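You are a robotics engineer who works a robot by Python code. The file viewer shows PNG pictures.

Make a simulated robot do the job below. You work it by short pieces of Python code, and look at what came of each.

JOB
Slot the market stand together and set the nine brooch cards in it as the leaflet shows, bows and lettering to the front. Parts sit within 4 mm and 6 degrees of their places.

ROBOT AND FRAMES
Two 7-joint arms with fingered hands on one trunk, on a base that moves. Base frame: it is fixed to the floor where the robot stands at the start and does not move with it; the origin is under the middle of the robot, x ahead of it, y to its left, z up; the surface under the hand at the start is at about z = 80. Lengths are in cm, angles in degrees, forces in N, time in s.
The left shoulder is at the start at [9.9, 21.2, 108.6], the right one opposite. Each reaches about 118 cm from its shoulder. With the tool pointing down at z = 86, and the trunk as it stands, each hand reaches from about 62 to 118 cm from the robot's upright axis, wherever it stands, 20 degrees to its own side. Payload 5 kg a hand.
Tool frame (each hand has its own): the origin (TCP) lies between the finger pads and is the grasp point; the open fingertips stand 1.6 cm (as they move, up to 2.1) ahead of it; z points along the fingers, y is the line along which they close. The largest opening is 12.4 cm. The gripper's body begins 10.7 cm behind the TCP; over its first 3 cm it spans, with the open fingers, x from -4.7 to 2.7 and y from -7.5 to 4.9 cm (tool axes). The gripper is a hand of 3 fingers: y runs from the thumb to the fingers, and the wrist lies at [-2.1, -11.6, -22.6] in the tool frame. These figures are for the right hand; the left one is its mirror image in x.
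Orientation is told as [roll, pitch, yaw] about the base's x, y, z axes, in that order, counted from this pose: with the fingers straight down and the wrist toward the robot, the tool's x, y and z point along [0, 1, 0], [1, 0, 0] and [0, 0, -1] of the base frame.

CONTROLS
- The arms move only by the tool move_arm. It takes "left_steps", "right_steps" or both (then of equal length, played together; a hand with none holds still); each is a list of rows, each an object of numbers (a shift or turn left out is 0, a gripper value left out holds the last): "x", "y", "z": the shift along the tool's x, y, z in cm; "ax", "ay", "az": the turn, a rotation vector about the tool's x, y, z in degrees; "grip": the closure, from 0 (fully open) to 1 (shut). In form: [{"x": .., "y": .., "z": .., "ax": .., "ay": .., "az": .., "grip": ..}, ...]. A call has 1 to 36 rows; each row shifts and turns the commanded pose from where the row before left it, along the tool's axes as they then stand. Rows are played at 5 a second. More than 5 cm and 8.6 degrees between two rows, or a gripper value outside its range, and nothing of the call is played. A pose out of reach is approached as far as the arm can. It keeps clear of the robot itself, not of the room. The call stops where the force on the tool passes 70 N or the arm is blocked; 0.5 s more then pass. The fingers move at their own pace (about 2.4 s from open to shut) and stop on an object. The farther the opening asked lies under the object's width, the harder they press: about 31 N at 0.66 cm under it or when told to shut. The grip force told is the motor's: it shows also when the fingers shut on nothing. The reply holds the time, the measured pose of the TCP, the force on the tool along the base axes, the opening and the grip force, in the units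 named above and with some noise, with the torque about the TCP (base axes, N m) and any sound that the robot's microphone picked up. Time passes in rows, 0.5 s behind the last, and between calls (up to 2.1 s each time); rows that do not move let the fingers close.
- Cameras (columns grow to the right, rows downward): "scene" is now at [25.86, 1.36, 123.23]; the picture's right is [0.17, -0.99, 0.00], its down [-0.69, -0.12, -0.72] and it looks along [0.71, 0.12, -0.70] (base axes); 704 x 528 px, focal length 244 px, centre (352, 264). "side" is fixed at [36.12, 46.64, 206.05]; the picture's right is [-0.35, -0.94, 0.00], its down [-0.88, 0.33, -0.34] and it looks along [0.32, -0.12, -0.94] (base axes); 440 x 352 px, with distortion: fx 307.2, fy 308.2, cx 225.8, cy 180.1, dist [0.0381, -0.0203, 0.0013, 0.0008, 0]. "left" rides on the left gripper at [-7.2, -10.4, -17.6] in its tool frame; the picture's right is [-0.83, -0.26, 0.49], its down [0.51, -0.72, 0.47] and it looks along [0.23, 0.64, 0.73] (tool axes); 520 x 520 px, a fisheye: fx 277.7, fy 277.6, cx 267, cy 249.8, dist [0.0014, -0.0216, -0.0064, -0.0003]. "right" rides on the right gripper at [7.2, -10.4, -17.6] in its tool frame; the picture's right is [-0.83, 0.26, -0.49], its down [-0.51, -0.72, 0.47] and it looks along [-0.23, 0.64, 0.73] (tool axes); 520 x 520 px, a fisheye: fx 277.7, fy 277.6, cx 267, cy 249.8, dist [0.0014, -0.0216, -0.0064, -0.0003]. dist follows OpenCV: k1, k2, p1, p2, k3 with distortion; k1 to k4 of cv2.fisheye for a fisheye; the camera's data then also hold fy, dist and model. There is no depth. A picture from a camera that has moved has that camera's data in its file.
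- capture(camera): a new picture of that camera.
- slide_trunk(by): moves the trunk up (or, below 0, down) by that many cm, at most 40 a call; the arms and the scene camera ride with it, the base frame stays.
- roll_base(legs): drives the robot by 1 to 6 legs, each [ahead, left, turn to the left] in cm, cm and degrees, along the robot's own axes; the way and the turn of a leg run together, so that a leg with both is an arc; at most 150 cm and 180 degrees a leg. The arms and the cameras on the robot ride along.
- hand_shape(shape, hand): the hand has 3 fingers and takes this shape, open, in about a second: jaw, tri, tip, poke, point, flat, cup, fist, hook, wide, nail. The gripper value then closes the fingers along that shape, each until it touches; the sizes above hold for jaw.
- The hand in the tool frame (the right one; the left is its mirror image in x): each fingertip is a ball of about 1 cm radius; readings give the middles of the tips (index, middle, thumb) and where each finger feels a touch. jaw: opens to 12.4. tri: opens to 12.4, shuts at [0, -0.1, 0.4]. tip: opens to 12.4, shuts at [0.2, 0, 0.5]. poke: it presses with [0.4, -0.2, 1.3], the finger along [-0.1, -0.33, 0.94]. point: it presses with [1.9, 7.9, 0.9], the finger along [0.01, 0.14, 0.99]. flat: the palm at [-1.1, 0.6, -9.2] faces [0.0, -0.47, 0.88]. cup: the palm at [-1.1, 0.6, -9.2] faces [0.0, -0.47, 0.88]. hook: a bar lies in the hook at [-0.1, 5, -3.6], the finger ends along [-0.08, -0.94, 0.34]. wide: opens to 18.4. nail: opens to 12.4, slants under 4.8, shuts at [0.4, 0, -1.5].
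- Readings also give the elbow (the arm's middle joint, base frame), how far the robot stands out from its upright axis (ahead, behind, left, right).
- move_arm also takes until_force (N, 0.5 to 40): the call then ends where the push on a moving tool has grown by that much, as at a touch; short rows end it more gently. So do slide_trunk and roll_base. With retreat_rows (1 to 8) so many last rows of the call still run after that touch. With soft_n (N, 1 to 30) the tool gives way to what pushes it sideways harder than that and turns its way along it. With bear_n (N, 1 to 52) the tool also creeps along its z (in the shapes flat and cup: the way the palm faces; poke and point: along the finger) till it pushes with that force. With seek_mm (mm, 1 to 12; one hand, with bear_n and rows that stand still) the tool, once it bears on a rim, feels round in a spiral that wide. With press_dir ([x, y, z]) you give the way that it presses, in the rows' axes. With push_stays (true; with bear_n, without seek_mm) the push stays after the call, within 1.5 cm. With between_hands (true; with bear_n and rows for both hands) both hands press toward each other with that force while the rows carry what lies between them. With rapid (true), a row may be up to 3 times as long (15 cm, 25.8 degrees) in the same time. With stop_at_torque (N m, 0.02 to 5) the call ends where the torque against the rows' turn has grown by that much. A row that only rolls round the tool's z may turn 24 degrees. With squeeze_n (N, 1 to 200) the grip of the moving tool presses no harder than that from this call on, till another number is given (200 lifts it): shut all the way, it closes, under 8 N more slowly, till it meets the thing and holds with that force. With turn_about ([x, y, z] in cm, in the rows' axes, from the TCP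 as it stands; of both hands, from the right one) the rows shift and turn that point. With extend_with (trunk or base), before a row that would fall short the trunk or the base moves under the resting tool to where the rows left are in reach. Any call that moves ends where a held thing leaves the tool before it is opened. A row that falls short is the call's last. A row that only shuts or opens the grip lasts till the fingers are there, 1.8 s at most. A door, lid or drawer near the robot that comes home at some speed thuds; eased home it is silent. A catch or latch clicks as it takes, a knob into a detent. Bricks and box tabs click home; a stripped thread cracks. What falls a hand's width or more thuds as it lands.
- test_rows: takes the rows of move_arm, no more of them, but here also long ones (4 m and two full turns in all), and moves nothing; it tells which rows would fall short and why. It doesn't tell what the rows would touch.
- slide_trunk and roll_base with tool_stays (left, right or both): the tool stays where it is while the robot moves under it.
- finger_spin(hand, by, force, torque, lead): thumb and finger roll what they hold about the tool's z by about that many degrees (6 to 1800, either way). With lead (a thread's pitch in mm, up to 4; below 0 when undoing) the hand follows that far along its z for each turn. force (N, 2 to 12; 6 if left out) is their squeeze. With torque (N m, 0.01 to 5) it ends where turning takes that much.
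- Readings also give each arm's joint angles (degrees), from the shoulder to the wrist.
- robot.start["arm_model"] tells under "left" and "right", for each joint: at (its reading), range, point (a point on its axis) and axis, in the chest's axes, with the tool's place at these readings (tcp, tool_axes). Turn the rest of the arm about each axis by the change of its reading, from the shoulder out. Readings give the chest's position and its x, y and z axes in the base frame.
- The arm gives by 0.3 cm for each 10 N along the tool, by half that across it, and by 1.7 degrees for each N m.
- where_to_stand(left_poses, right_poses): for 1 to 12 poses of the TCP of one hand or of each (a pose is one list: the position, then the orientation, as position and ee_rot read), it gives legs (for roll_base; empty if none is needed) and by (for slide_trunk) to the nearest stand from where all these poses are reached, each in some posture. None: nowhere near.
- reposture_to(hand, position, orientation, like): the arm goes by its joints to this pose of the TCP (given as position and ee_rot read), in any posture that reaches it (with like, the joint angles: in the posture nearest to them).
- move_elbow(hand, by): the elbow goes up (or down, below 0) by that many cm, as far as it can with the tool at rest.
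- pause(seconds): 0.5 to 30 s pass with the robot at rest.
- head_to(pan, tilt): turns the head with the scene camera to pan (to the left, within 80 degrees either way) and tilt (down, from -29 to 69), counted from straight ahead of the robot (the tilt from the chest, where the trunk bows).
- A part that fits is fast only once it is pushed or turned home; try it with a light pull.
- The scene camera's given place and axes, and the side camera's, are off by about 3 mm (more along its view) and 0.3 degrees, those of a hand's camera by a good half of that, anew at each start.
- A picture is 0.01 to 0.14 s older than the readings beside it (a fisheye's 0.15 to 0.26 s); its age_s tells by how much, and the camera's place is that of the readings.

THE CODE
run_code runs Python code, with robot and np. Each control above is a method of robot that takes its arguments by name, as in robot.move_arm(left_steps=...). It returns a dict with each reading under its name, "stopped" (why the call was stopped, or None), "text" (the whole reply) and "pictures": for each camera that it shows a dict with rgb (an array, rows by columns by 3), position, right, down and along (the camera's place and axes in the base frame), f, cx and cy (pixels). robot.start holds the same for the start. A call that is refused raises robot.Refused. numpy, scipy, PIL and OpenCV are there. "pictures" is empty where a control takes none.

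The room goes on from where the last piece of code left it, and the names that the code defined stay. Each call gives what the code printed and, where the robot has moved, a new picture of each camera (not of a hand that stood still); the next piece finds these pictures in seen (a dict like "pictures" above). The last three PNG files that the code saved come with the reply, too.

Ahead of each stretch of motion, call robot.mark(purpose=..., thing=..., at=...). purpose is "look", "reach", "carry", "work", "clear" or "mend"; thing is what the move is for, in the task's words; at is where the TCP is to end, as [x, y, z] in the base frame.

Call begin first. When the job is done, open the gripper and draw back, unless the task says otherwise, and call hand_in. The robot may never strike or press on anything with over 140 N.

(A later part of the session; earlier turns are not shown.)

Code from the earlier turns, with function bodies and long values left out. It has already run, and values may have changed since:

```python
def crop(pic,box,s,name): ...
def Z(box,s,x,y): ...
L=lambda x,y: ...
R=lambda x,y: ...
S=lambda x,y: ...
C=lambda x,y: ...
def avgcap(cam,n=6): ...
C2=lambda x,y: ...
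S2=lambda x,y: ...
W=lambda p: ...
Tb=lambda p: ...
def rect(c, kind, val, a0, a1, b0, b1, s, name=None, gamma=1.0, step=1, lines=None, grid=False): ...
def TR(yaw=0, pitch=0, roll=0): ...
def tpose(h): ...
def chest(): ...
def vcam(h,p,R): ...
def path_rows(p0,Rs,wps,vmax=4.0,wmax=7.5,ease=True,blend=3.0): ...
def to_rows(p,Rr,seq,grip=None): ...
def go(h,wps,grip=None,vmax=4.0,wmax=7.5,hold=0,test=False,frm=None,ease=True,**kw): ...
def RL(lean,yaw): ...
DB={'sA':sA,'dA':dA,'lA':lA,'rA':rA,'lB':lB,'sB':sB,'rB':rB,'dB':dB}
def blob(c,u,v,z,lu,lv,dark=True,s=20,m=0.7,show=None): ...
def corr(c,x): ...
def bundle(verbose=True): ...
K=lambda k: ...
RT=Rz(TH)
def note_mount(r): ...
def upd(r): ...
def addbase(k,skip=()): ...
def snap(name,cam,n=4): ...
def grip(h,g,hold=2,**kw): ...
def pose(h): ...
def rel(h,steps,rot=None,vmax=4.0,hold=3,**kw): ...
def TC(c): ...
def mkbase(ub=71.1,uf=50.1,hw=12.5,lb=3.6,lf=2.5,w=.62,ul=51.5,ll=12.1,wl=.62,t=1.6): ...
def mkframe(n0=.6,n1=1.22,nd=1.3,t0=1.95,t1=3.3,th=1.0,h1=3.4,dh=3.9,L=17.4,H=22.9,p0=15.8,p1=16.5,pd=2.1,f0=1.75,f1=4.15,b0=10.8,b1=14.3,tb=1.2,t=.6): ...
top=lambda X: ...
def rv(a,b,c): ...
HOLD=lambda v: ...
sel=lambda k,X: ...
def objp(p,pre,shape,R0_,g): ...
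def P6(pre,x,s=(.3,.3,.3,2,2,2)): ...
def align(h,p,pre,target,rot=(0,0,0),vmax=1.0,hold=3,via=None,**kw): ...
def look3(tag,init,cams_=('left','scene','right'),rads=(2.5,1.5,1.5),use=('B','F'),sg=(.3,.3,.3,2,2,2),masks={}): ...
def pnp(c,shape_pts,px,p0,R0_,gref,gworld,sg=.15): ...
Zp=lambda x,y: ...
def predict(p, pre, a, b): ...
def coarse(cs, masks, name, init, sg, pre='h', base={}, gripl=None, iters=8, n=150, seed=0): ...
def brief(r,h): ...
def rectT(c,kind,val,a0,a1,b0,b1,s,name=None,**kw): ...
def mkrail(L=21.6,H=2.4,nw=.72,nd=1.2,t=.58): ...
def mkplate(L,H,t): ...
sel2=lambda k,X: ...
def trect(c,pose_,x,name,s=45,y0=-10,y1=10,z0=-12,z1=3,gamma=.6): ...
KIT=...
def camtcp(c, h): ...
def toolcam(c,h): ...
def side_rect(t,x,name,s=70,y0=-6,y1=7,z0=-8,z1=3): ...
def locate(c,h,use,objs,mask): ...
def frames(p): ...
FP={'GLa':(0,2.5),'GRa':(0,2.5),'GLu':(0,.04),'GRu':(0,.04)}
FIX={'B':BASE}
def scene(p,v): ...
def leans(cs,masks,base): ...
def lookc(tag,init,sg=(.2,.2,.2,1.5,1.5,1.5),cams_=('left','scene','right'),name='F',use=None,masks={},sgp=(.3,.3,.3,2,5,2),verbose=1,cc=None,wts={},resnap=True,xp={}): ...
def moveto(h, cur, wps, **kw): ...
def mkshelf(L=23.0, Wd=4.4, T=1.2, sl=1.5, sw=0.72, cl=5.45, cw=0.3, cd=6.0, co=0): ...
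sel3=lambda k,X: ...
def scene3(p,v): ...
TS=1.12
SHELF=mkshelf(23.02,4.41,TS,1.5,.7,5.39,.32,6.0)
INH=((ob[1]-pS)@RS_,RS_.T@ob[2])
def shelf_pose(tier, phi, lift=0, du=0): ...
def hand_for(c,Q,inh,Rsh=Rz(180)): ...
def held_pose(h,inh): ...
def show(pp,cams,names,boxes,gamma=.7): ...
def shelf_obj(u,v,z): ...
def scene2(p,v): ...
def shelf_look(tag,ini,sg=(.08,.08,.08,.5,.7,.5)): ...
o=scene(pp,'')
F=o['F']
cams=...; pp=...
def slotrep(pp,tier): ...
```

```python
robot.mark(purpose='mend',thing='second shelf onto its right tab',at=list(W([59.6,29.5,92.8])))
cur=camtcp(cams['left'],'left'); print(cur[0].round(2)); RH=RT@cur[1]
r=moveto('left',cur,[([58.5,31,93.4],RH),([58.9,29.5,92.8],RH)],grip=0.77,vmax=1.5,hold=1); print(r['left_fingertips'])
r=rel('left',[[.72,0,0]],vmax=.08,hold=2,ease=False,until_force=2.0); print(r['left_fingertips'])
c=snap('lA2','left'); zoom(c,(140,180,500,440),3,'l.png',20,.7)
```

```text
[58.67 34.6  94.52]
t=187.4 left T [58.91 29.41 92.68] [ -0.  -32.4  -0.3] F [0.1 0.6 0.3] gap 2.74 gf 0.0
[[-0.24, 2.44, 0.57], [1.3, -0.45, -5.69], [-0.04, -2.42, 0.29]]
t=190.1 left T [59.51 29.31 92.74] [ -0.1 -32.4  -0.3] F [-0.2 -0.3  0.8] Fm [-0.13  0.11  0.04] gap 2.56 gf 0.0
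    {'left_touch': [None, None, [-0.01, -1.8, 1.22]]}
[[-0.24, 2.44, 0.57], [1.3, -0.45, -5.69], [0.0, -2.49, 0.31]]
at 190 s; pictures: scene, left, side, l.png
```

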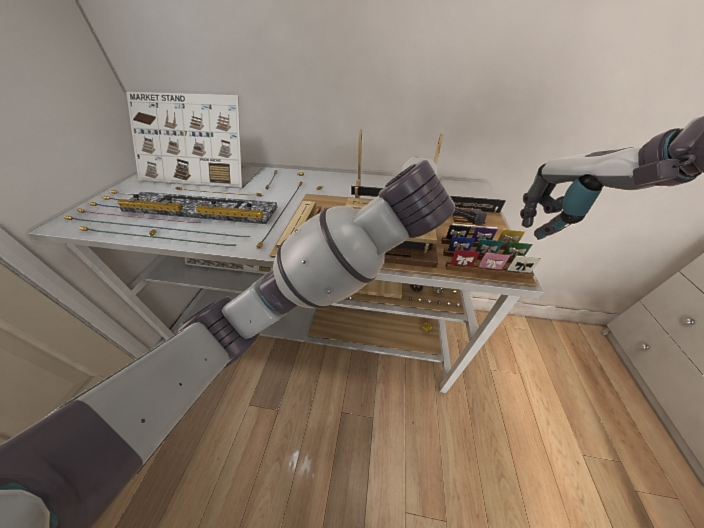

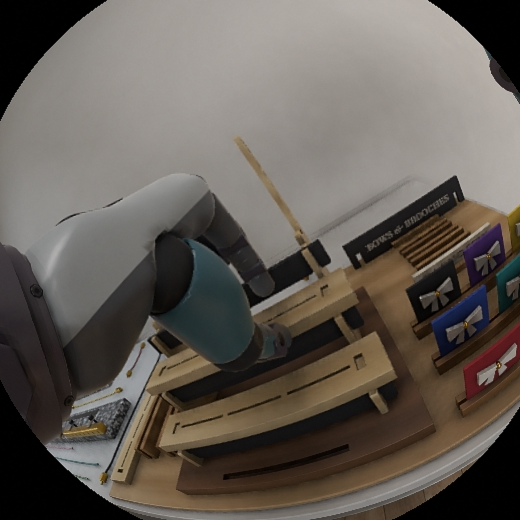

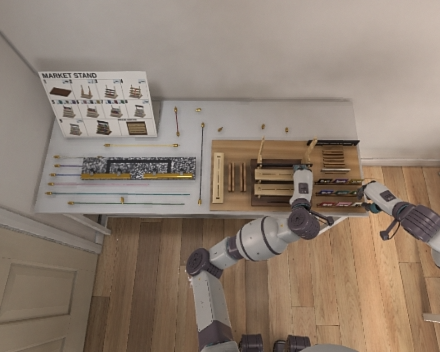

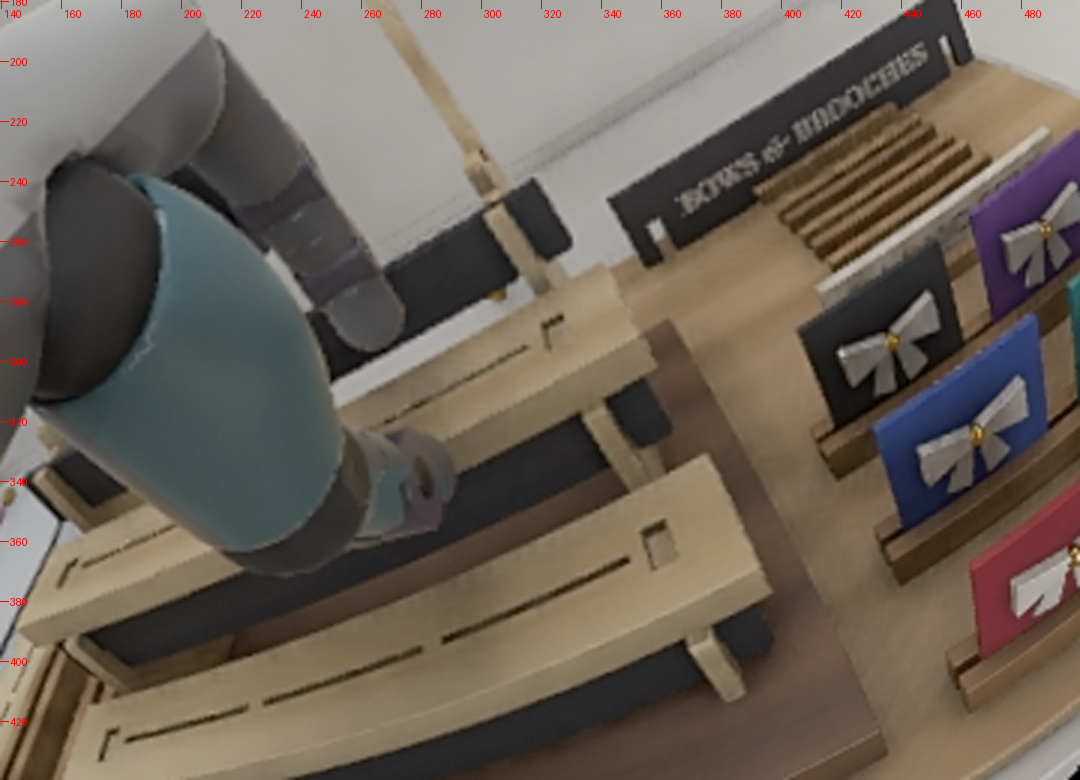

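```python
import inspect
for cm in ('scene','side','left','right'):
    c=snap('z'+cm,cm)
zoom(DB['zscene'],(0,0,704,528),2,'a.png',grid=50)
zoom(DB['zright'],(0,0,520,520),2,'b.png',grid=50)
zoom(DB['zleft'],(0,0,520,520),2,'c.png',grid=50)
print(tpose('left'),tpose('right'))
print(INH)
print(list(FIX), FP)
print(KIT.keys())
```

```text
(array([59.51, 29.31, 92.74]), array([ -0.1, -32.4,  -0.3])) (array([48.7 ,  7.07, 96.  ]), array([-2.5, -6.4, 21.9]))
(array([-0.00628846, -0.01272775,  0.43407813]), array([[ 0.0133112 , -0.9999002 ,  0.0047329 ],
       [-0.99990329, -0.01329187,  0.00409217],
       [-0.00402885, -0.00478691, -0.99998043]]))
['B', 'RA0', 'RA1', 'RA2', 'S0'] {'GLa': (0, 2.5), 'GRa': (0, 2.5), 'GLu': (0, 0.04), 'GRu': (0, 0.04)}
dict_keys(['HD', 'SG', 'h0', 'h1', 'h2', 'h3', 'h4'])
at 190 s; pictures: a.png, b.png, c.png
```

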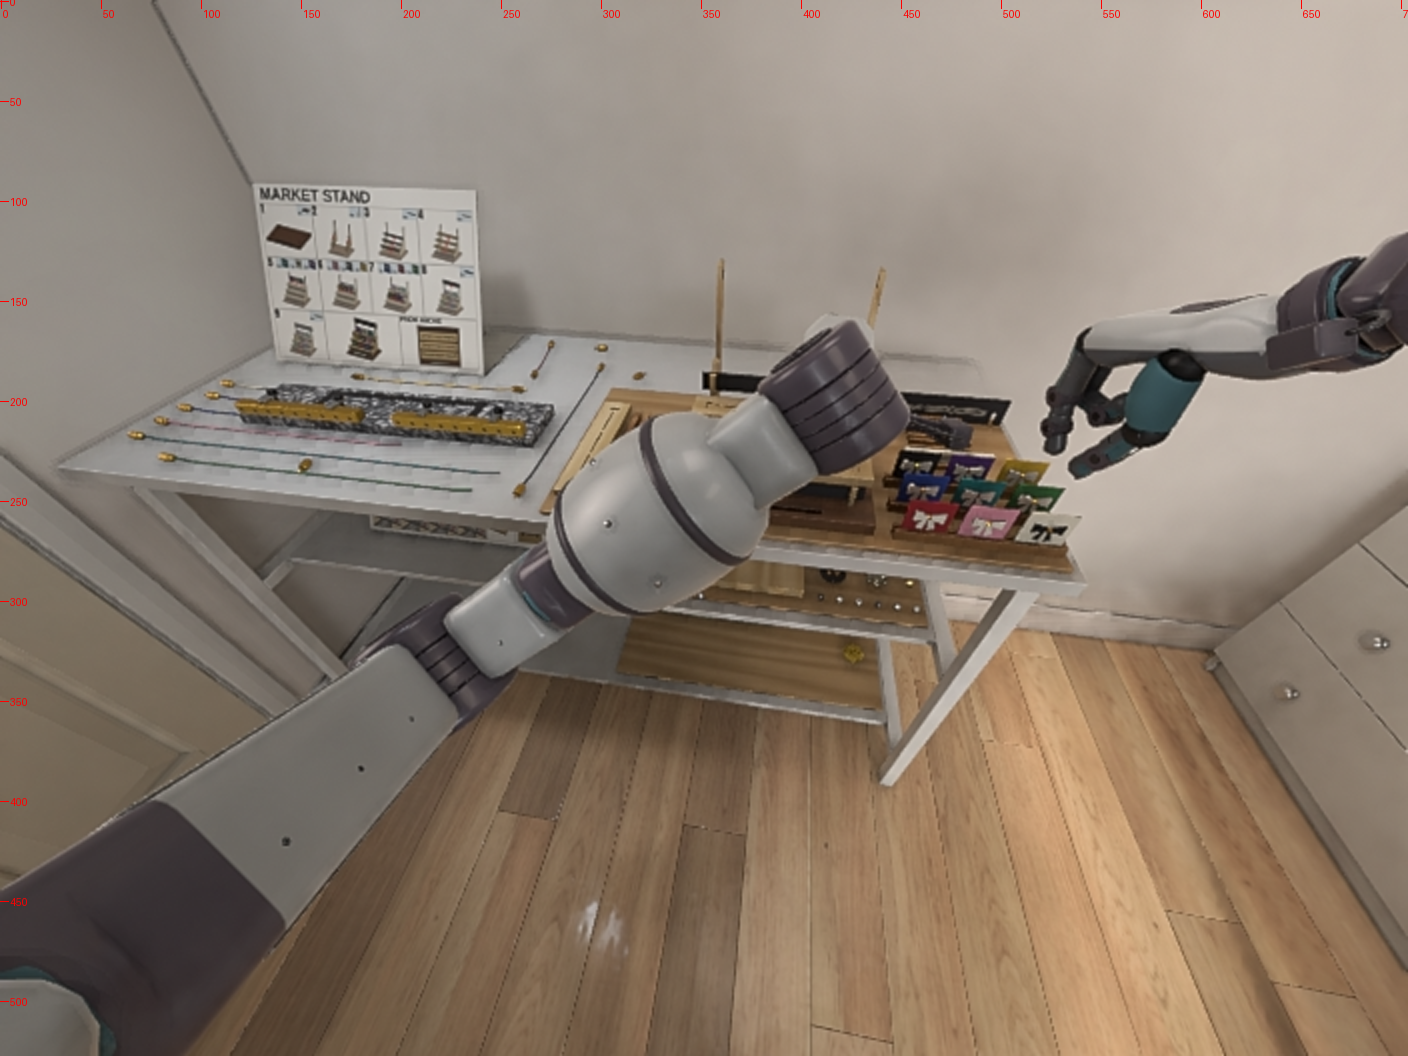

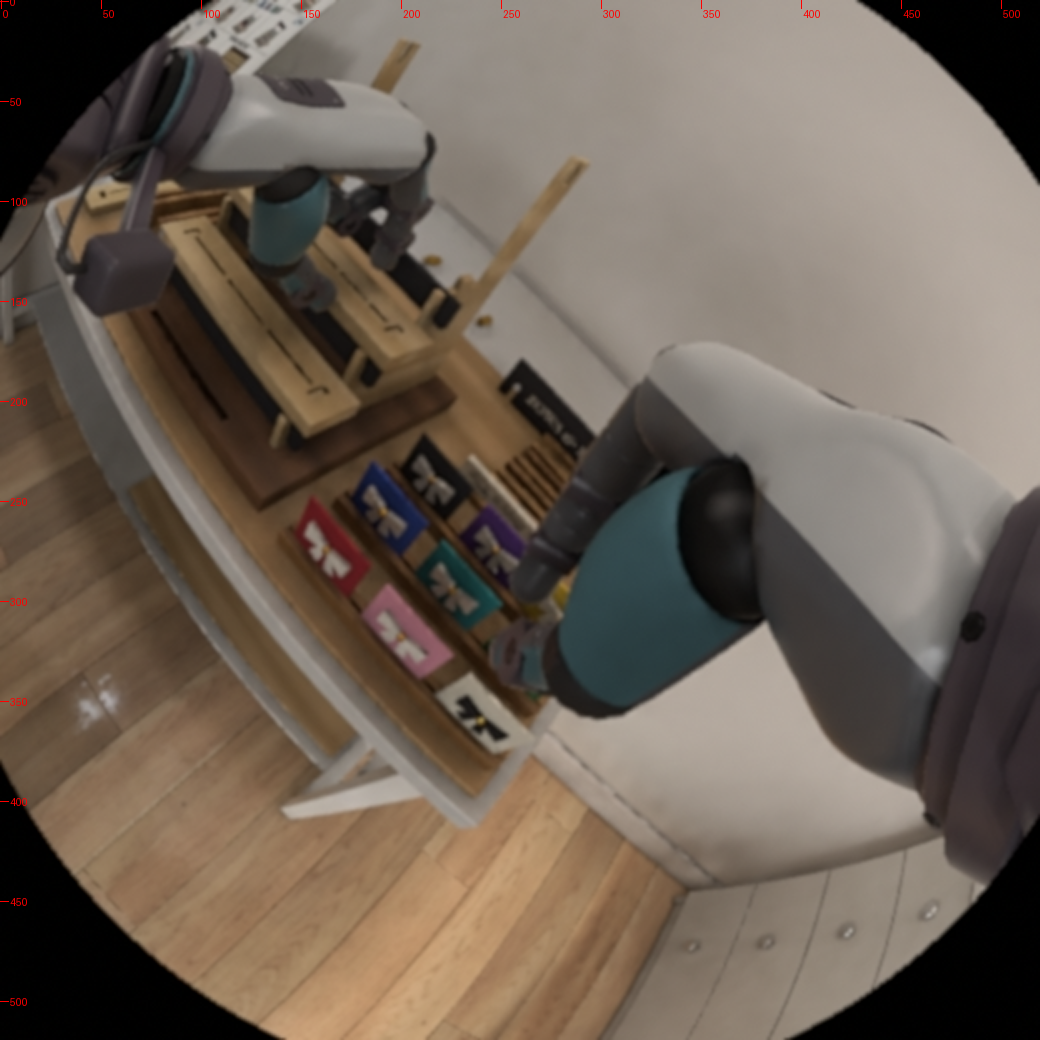

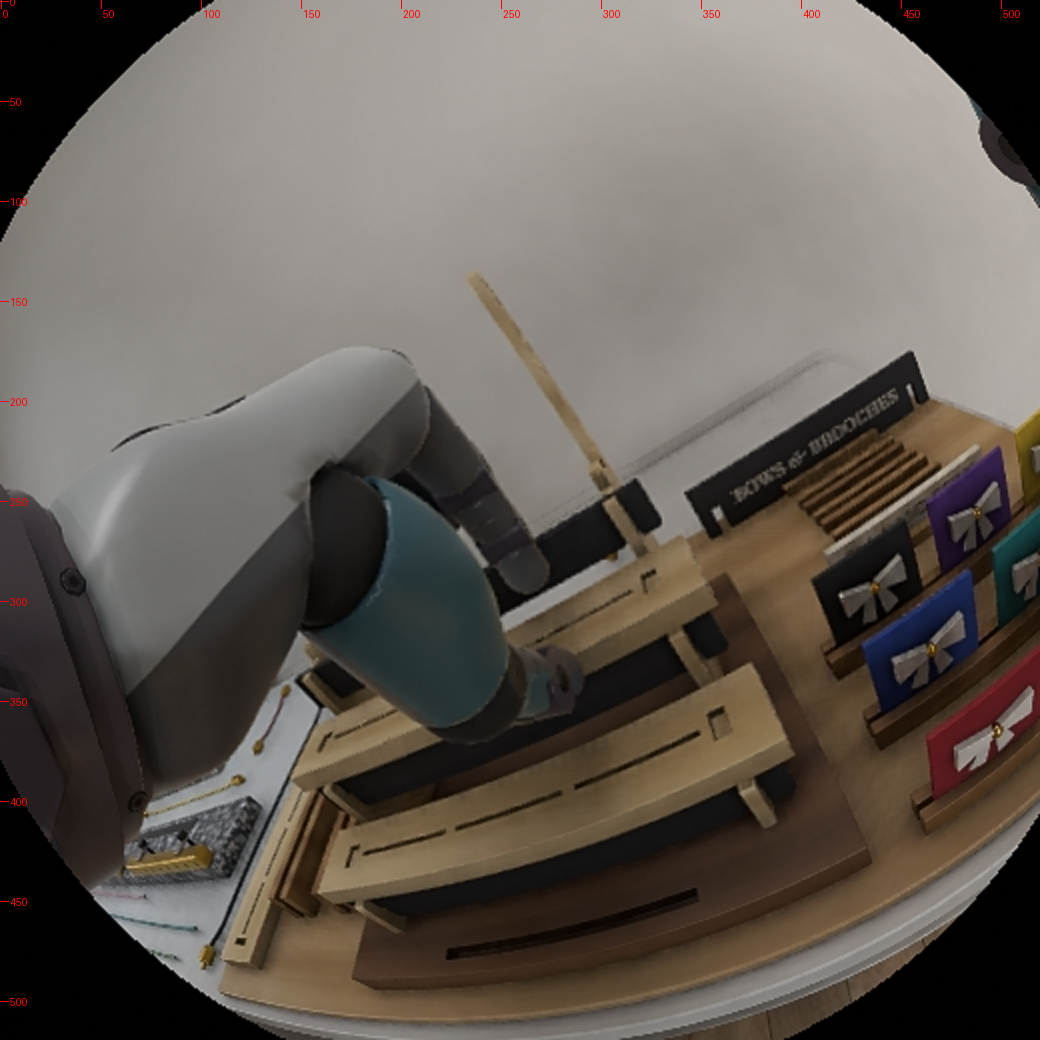

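```python
pp,cams=lookc('s1c',[58.58,34.42,89.8,0,0,0],sg=(.08,.08,.08,.4,.4,.4),sgp=(.3,.3,.3,2,2,2),cams_=('left','right'),cc=['left','right'])
slotrep(pp,1)
show(pp,cams,['F','GL','GR','S0'],{'left':((130,230,420,480),4),'right':((60,70,260,250),5)})
zoom(DB['ls1c'],(130,230,420,480),4,'c.png',grid=0)
```

```text
coarse [58.75 34.47 89.84 -0.31 -0.45 -0.51]  fit {'hu': 58.43, 'hv': 34.46, 'hz': 89.92, 'ha': 0.38, 'hb': -0.17, 'hc': 0.52, 'GLa': -0.03, 'GRa': -0.08, 'GLu': 0.04, 'GRu': 0.01}
GL slot minus tab foot [-0.18  0.08  0.2 ]
GR slot minus tab foot [0.02 0.08 0.08]
at 190 s; pictures: l.png, r.png, c.png
```

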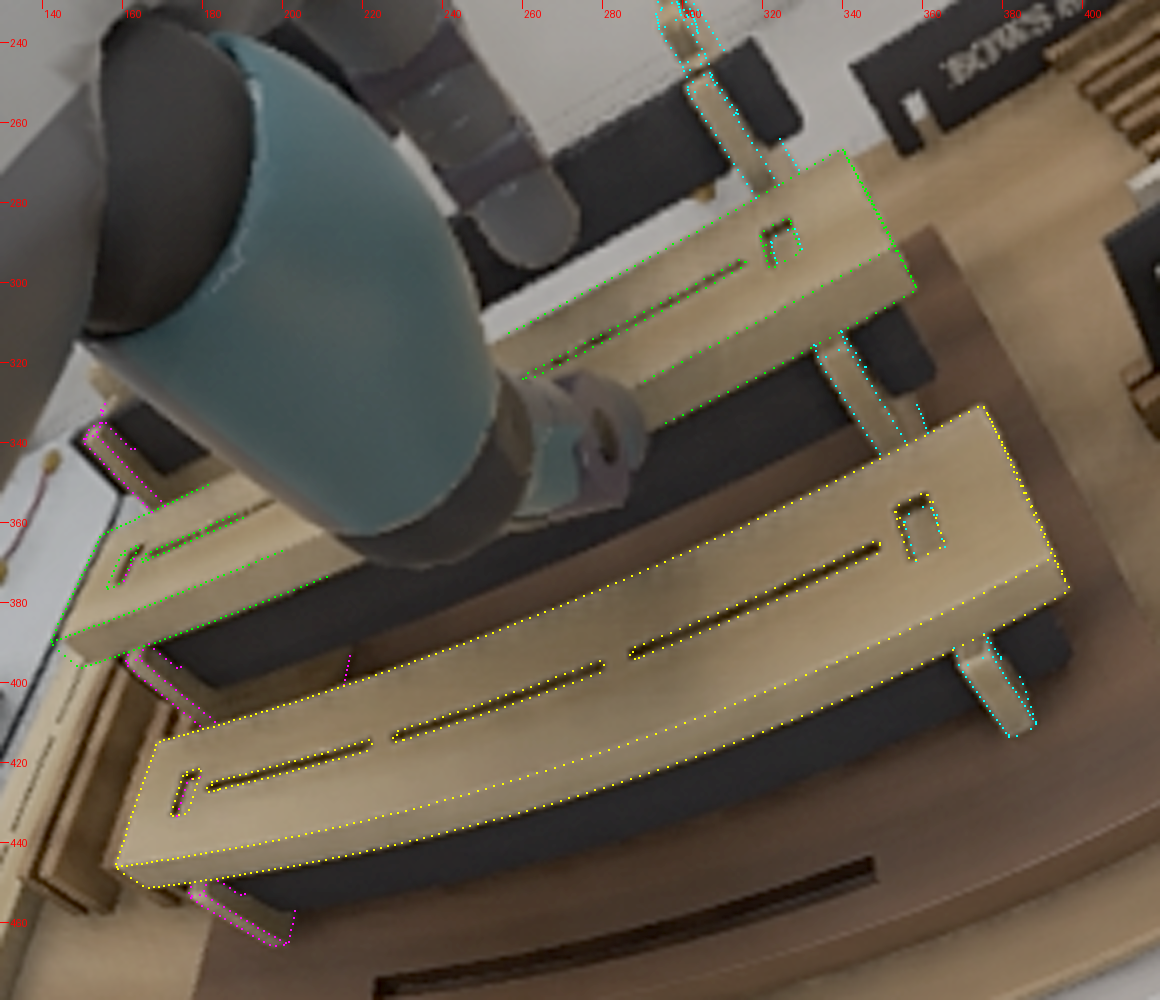

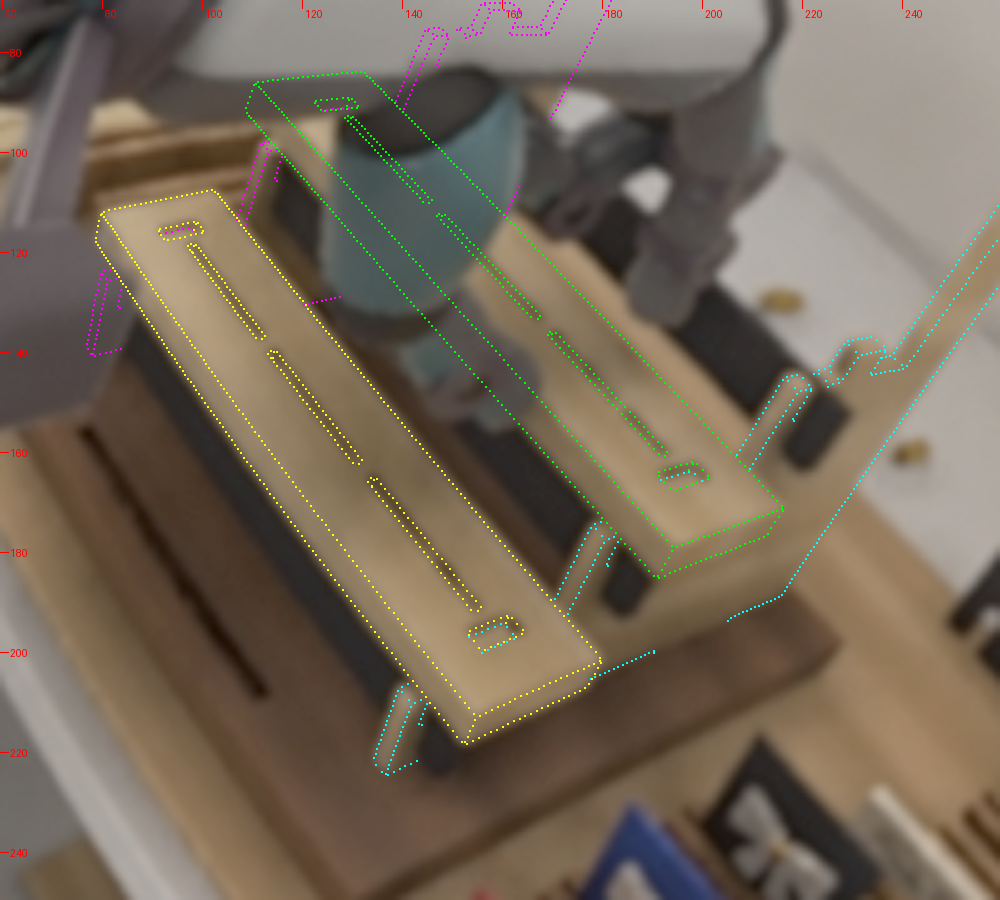

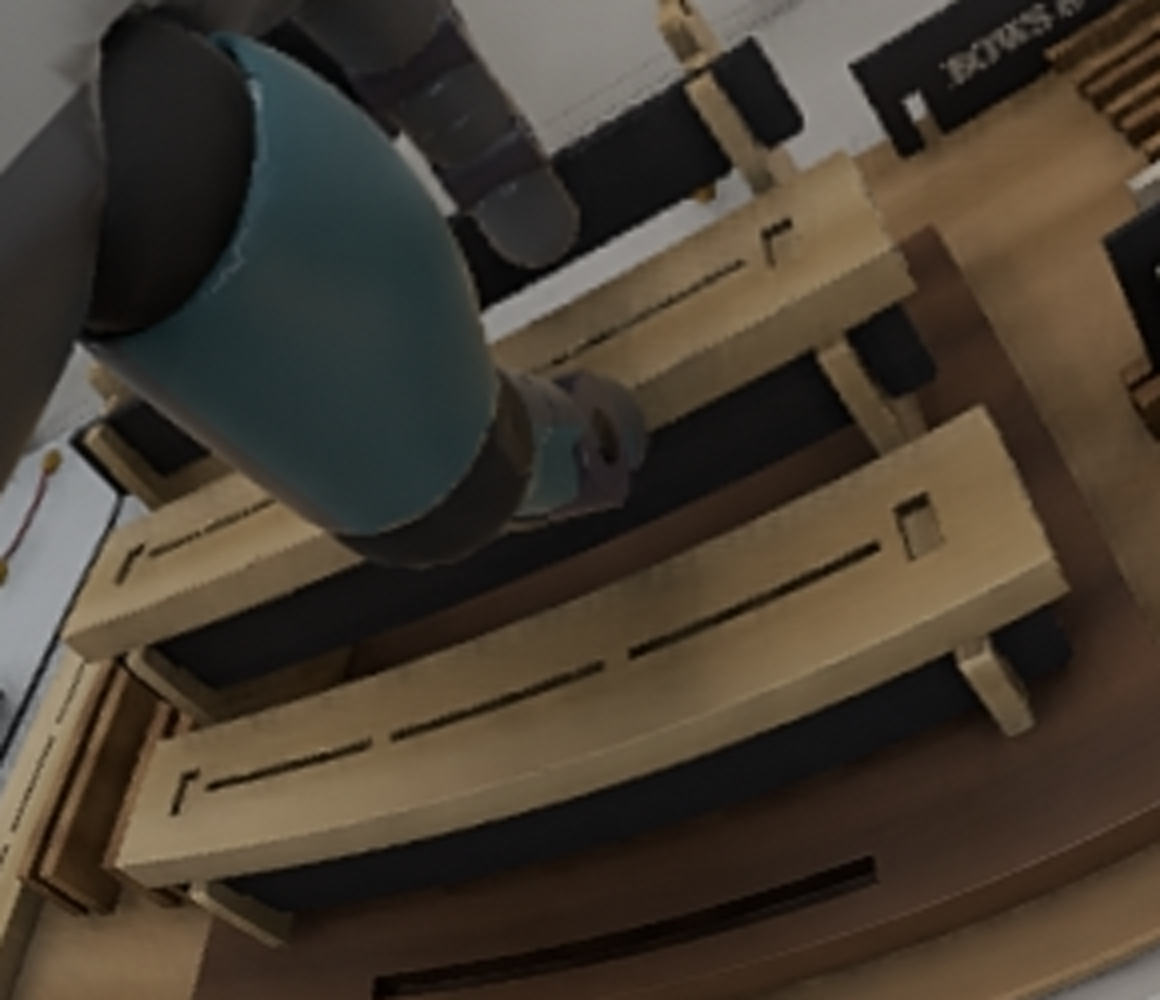

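```python
FIX['S1']=shelf_obj(60.68,34.44,89.8)
o=(SHELF,np.array([62.66,60.9,81.12+TS/2]),Rz(90))
draw(cams['left'],[o],(90,360,190,500),7,'l.png',None,.7,[o])
cs=TC(DB['zside']); q=proj(cs,wverts(o)); print(q.min(0),q.max(0))
draw(cs,[o],(int(q[:,0].min())-30,int(q[:,1].min())-20,int(q[:,0].max())+30,int(q[:,1].max())+20),8,'s.png',None,.8,[o])
RS=RL(0,-90)
wp=[([58.3,29.4,93.6],RL(32,0)),([56.5,36,98],RL(22,-10)),([59,52,97],RL(6,-60)),([62.66,61.35,89],RS),([62.66,61.35,83.05],RS)]
go('left',wp,test=True)
```

```text
[212.21465652 151.91351484] [223.68231313 203.086715  ]
17 every row is in reach
left fingertips at the last pose, as now bent (base frame): [[79.9, 31.9, 82.6], [82.3, 33.9, 88.9], [81.9, 36.4, 82.8]]
at 190 s; pictures: scene, side, l.png, s.png
```

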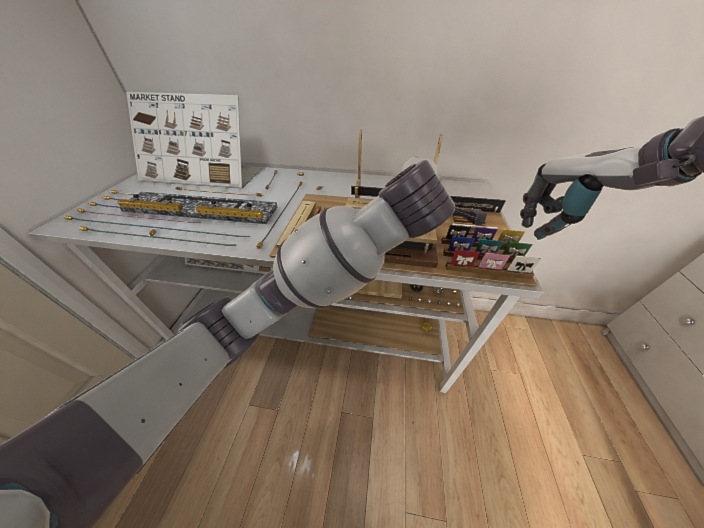

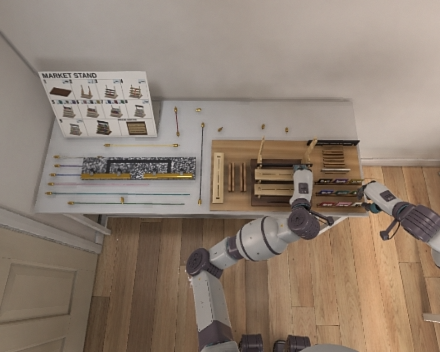

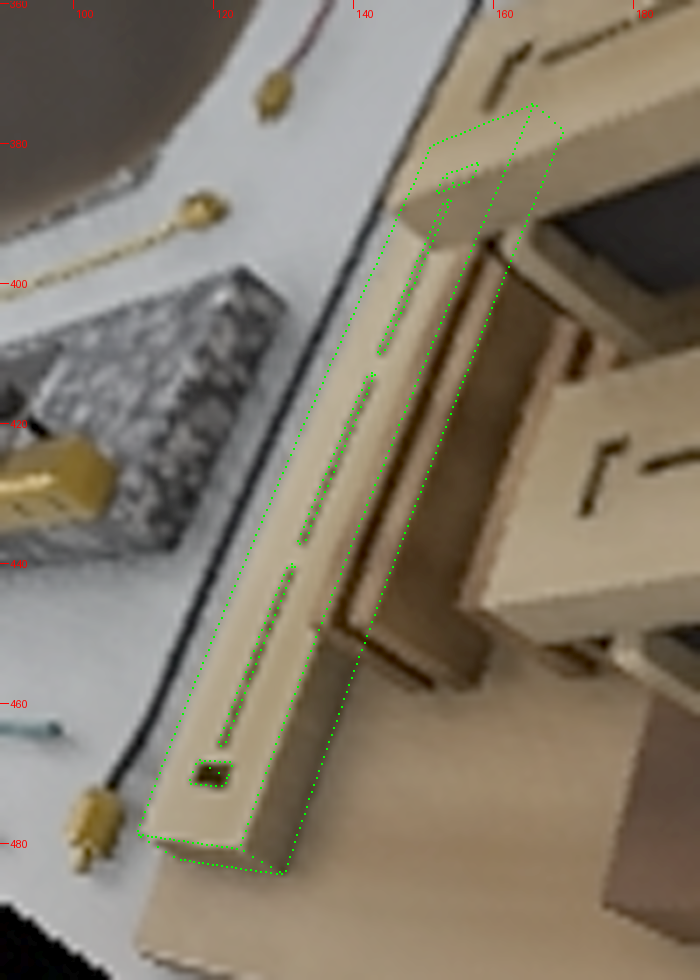

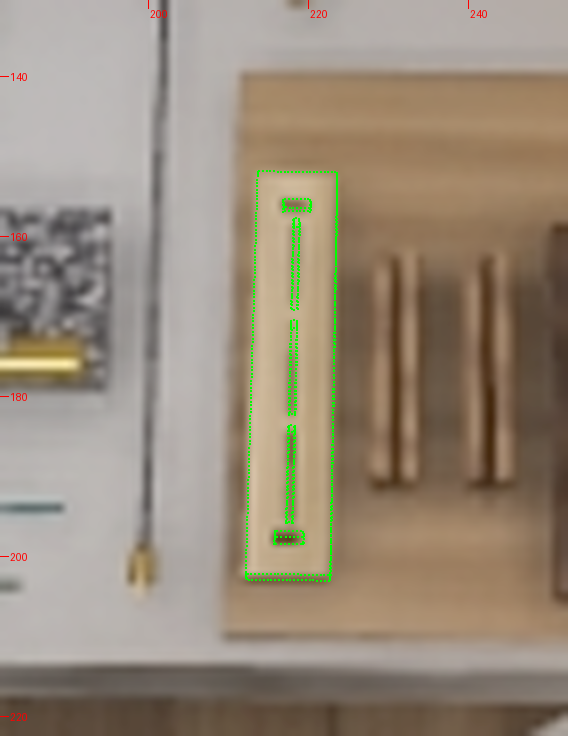

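```python
print(camtcp(cams['left'],'left')[0],tpose('left'))
robot.mark(purpose='clear',thing='middle shelf',at=list(W([58.0,29.6,94.2])))
r=go('left',[([58.6,29.4,93.3],RL(32.4,0)),([57.6,30.0,95.2],RL(31,0))],vmax=2.0,ease=False)
robot.mark(purpose='reach',thing='top shelf',at=list(W([62.66,61.35,82.5])))
r=go('left',[([56.5,37,98],RL(22,-12)),([59,52,97],RL(6,-60)),([62.66,61.35,89],RS),([62.66,61.35,84.0],RS)],grip=0.60,hold=2)
print(r['left_fingertips'])
c=snap('sp3','scene'); zoom(c,(250,170,380,290),7,'a.png')
c=snap('rp3','right');
```

```text
[59.5568331  29.43580019 92.72901499] (array([59.51, 29.31, 92.74]), array([ -0.1, -32.4,  -0.3]))
t=190.9 left T [57.56 30.01 95.31] [  0.1 -31.2  -0.3] F [ 0.5 -0.1 -0.2] gap 2.45 gf 0.2
t=194.7 left T [62.6  61.37 84.07] [  0.   -0.1 -89.8] F [ 0.   0.8 -0.3] Fm [-0.14 -0.53 -0.22] gap 4.94 gf 0.1
[[-0.04, 3.42, 0.5], [1.3, -0.45, -5.69], [0.03, -3.67, 0.3]]
at 195 s; pictures: scene, left, side, a.png
```

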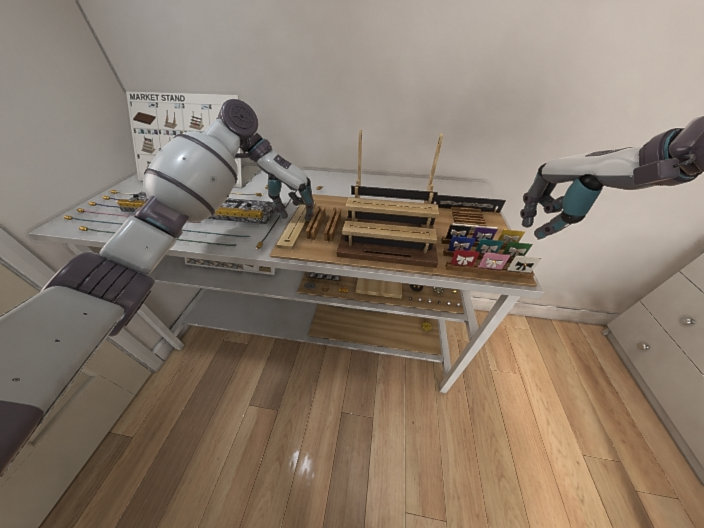

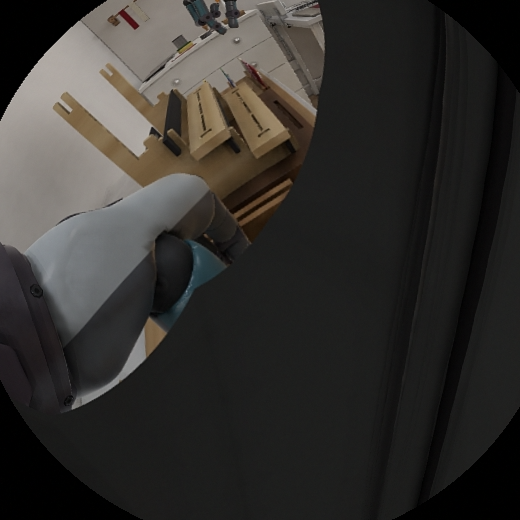

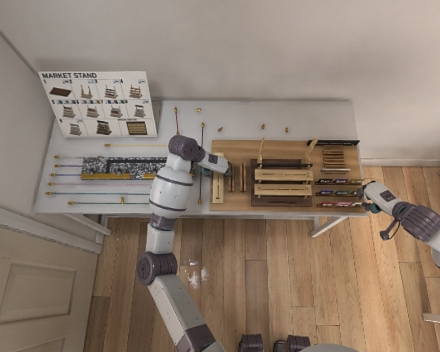

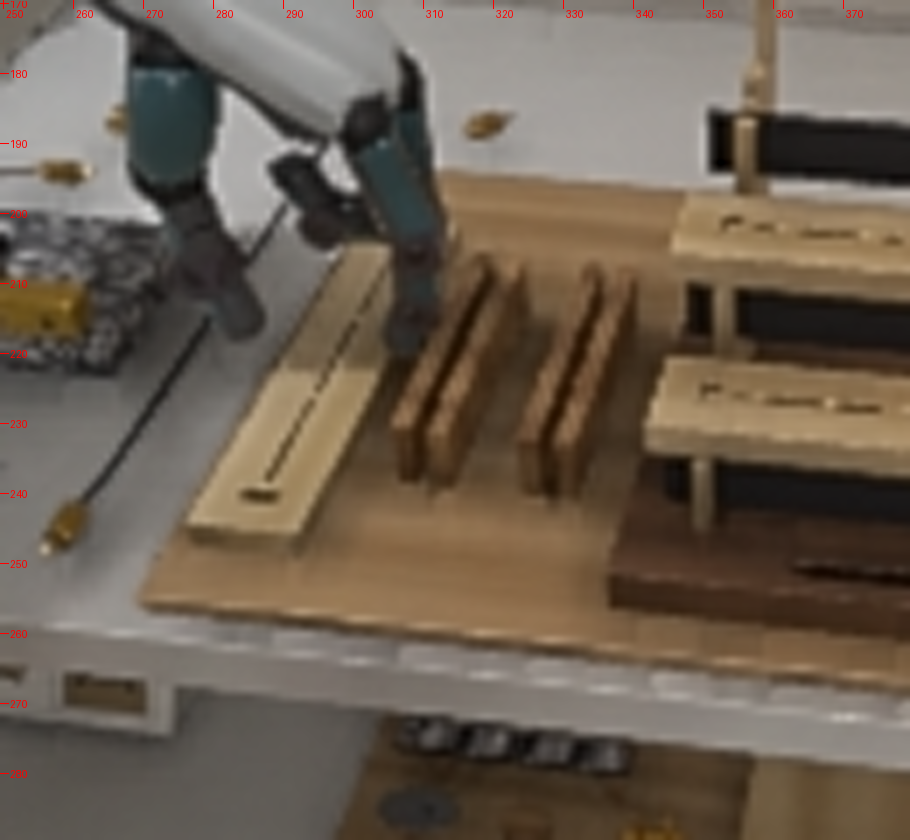

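```python
r=go('left',[([62.66,61.35,83.05],RS),([62.66,61.8,82.48],RS)],vmax=0.6,hold=2,until_force=3,ease=False)
print(r['left_fingertips'],{k:v for k,v in r.items() if 'touch' in k})
c=snap('sp3b','scene'); zoom(c,(250,170,380,290),7,'a.png')
```

```text
t=195.9 left T [62.66 61.55 83.23] [  0.   -0.1 -89.9] F [-0.6  1.5  0.8] gap 4.89 gf 0.0 STOP stopped in row 3 (left hand): the force on the tool changed by as much as was asked; the commanded pose now li
    {'left_touch': [[-0.05, 4.88, -0.83], None, None]}
[[-0.04, 3.42, 0.5], [1.3, -0.45, -5.69], [0.03, -3.67, 0.3]] {'left_touch': [[-0.05, 4.88, -0.83], None, None]}
at 196 s; pictures: scene, left, side, a.png
```

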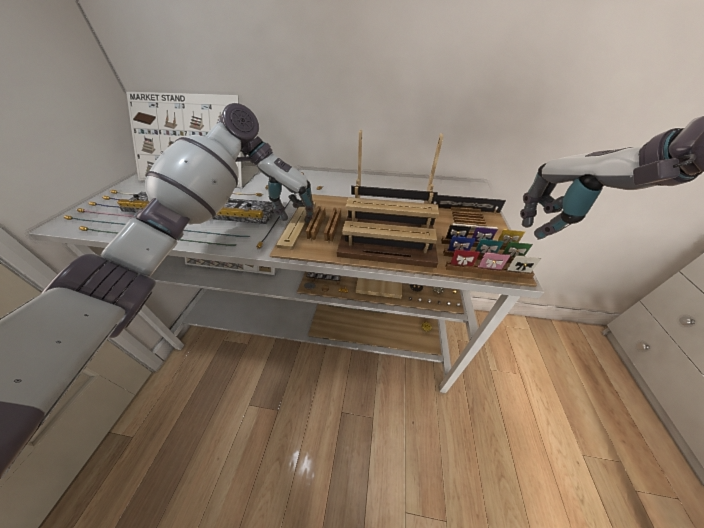

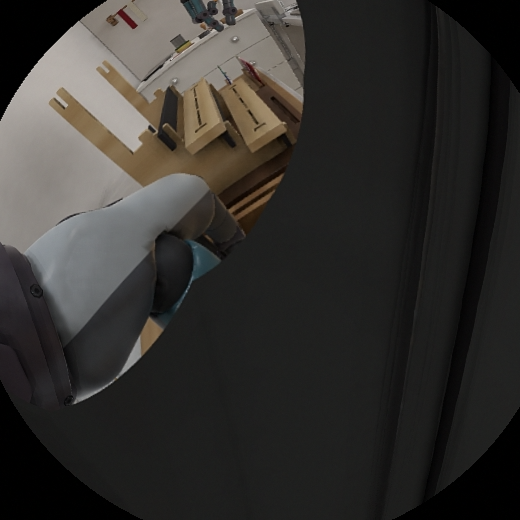

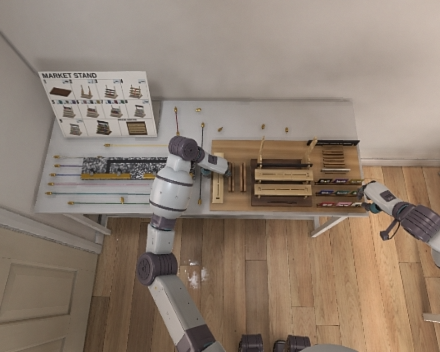

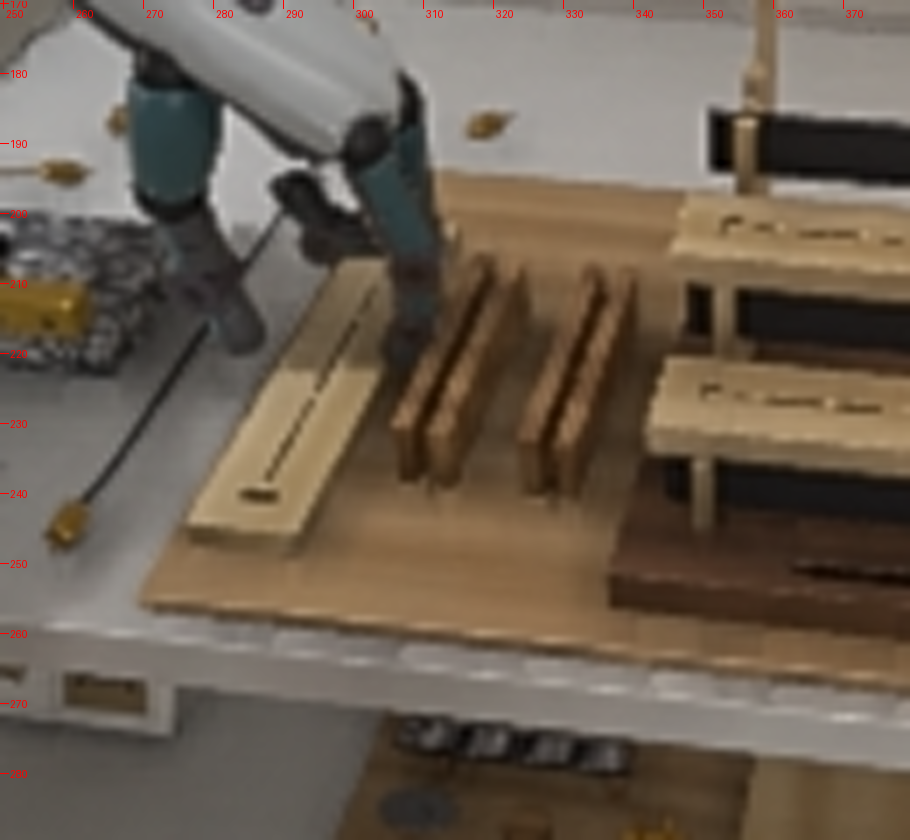

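```python
r=go('left',[([62.66,62.45,83.17],RS),([62.66,62.05,82.95],RS),([62.66,62.02,82.5],RS)],vmax=0.45,hold=2,until_force=4,ease=False)
print(r['left_fingertips'],{k:v for k,v in r.items() if 'touch' in k})
c=snap('sp3c','scene'); zoom(c,(250,170,380,290),7,'a.png')
```

```text
t=197.6 left T [62.68 61.9  82.56] [  0.   -0.1 -89.9] F [0.7 0.1 2.2] Fm [0.23 0.31 2.58] gap 4.99 gf 0.0
    {'left_touch': [[-0.41, 3.49, 1.55], None, None]}
[[-0.04, 3.42, 0.5], [1.3, -0.45, -5.69], [0.03, -3.67, 0.3]] {'left_touch': [[-0.41, 3.49, 1.55], None, None]}
at 198 s; pictures: scene, left, side, a.png
```

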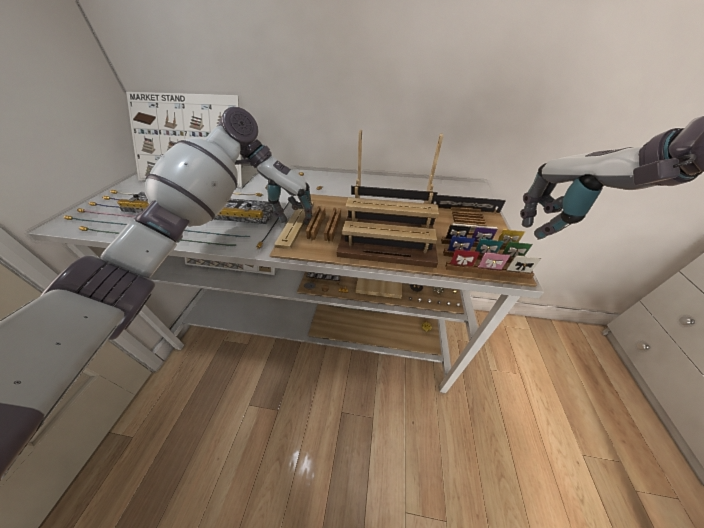

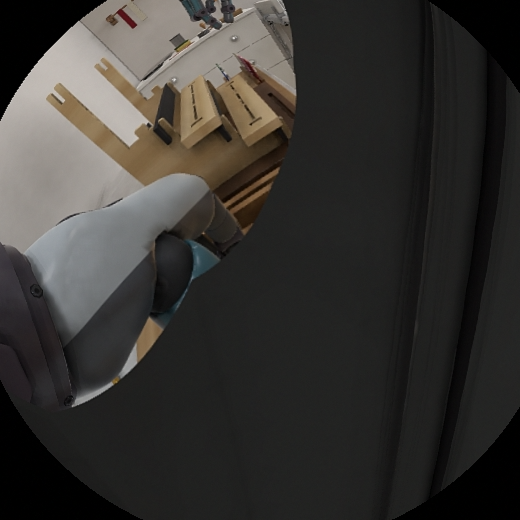

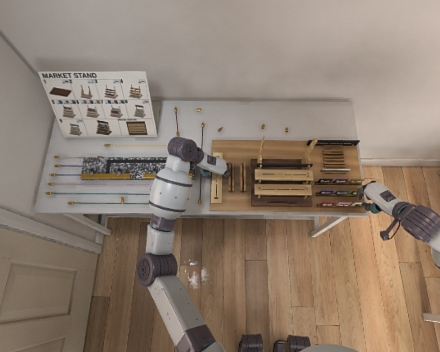

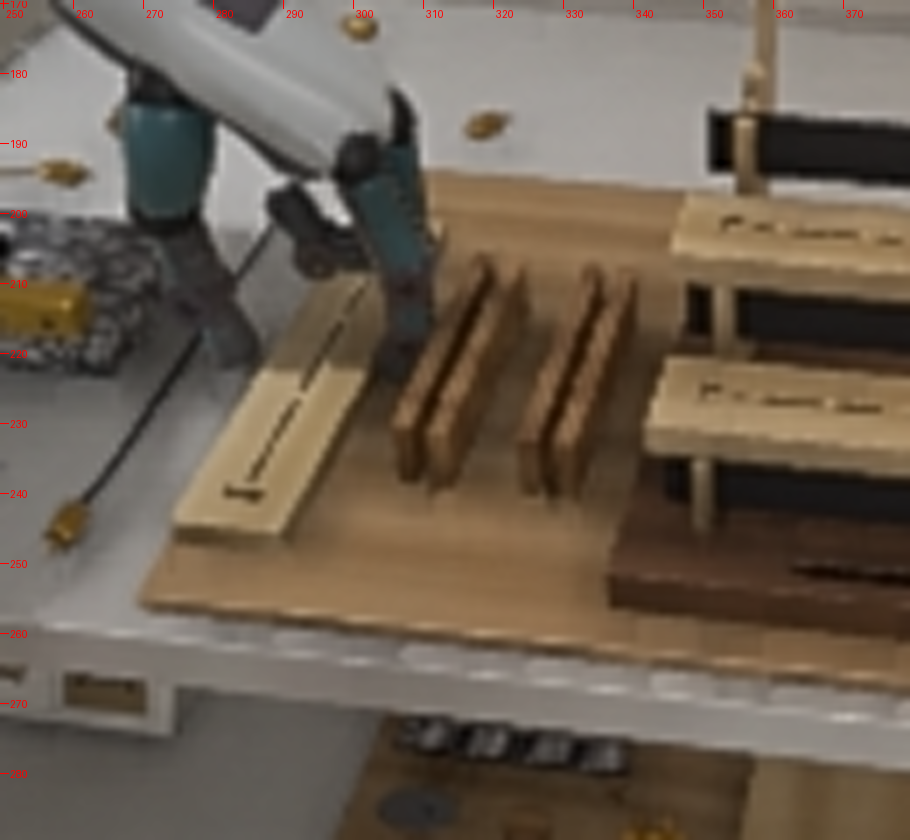

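```python
r=upd(robot.move_arm(left_steps=[{'ax':-1.4,'z':-0.03},{'ax':-1.4,'z':-0.02},{'grip':1.0},{'x':0.},{'x':0.}],turn_about=[0,3.42,0.5],squeeze_n=12)); brief(r,'left')
print(r['left_fingertips'],{k:v for k,v in r.items() if 'touch' in k})
c=snap('sp3d','scene'); zoom(c,(250,170,380,290),7,'a.png')
```

```text
t=199.8 left T [62.63 61.64 82.47] [  0.1  -3.1 -89.9] F [ 0.2 -1.4  4.7] Fm [ 0.37 -1.33  4.49] gap 4.09 gf 11.8
    {'left_touch': [[-0.15, 2.68, 0.85], None, [-0.07, -2.08, 0.42]]}
[[-0.13, 2.98, 0.52], [1.26, -0.46, -6.4], [-0.01, -2.82, 0.25]] {'left_touch': [[-0.15, 2.68, 0.85], None, [-0.07, -2.08, 0.42]]}
at 203 s; pictures: scene, left, side, a.png
```

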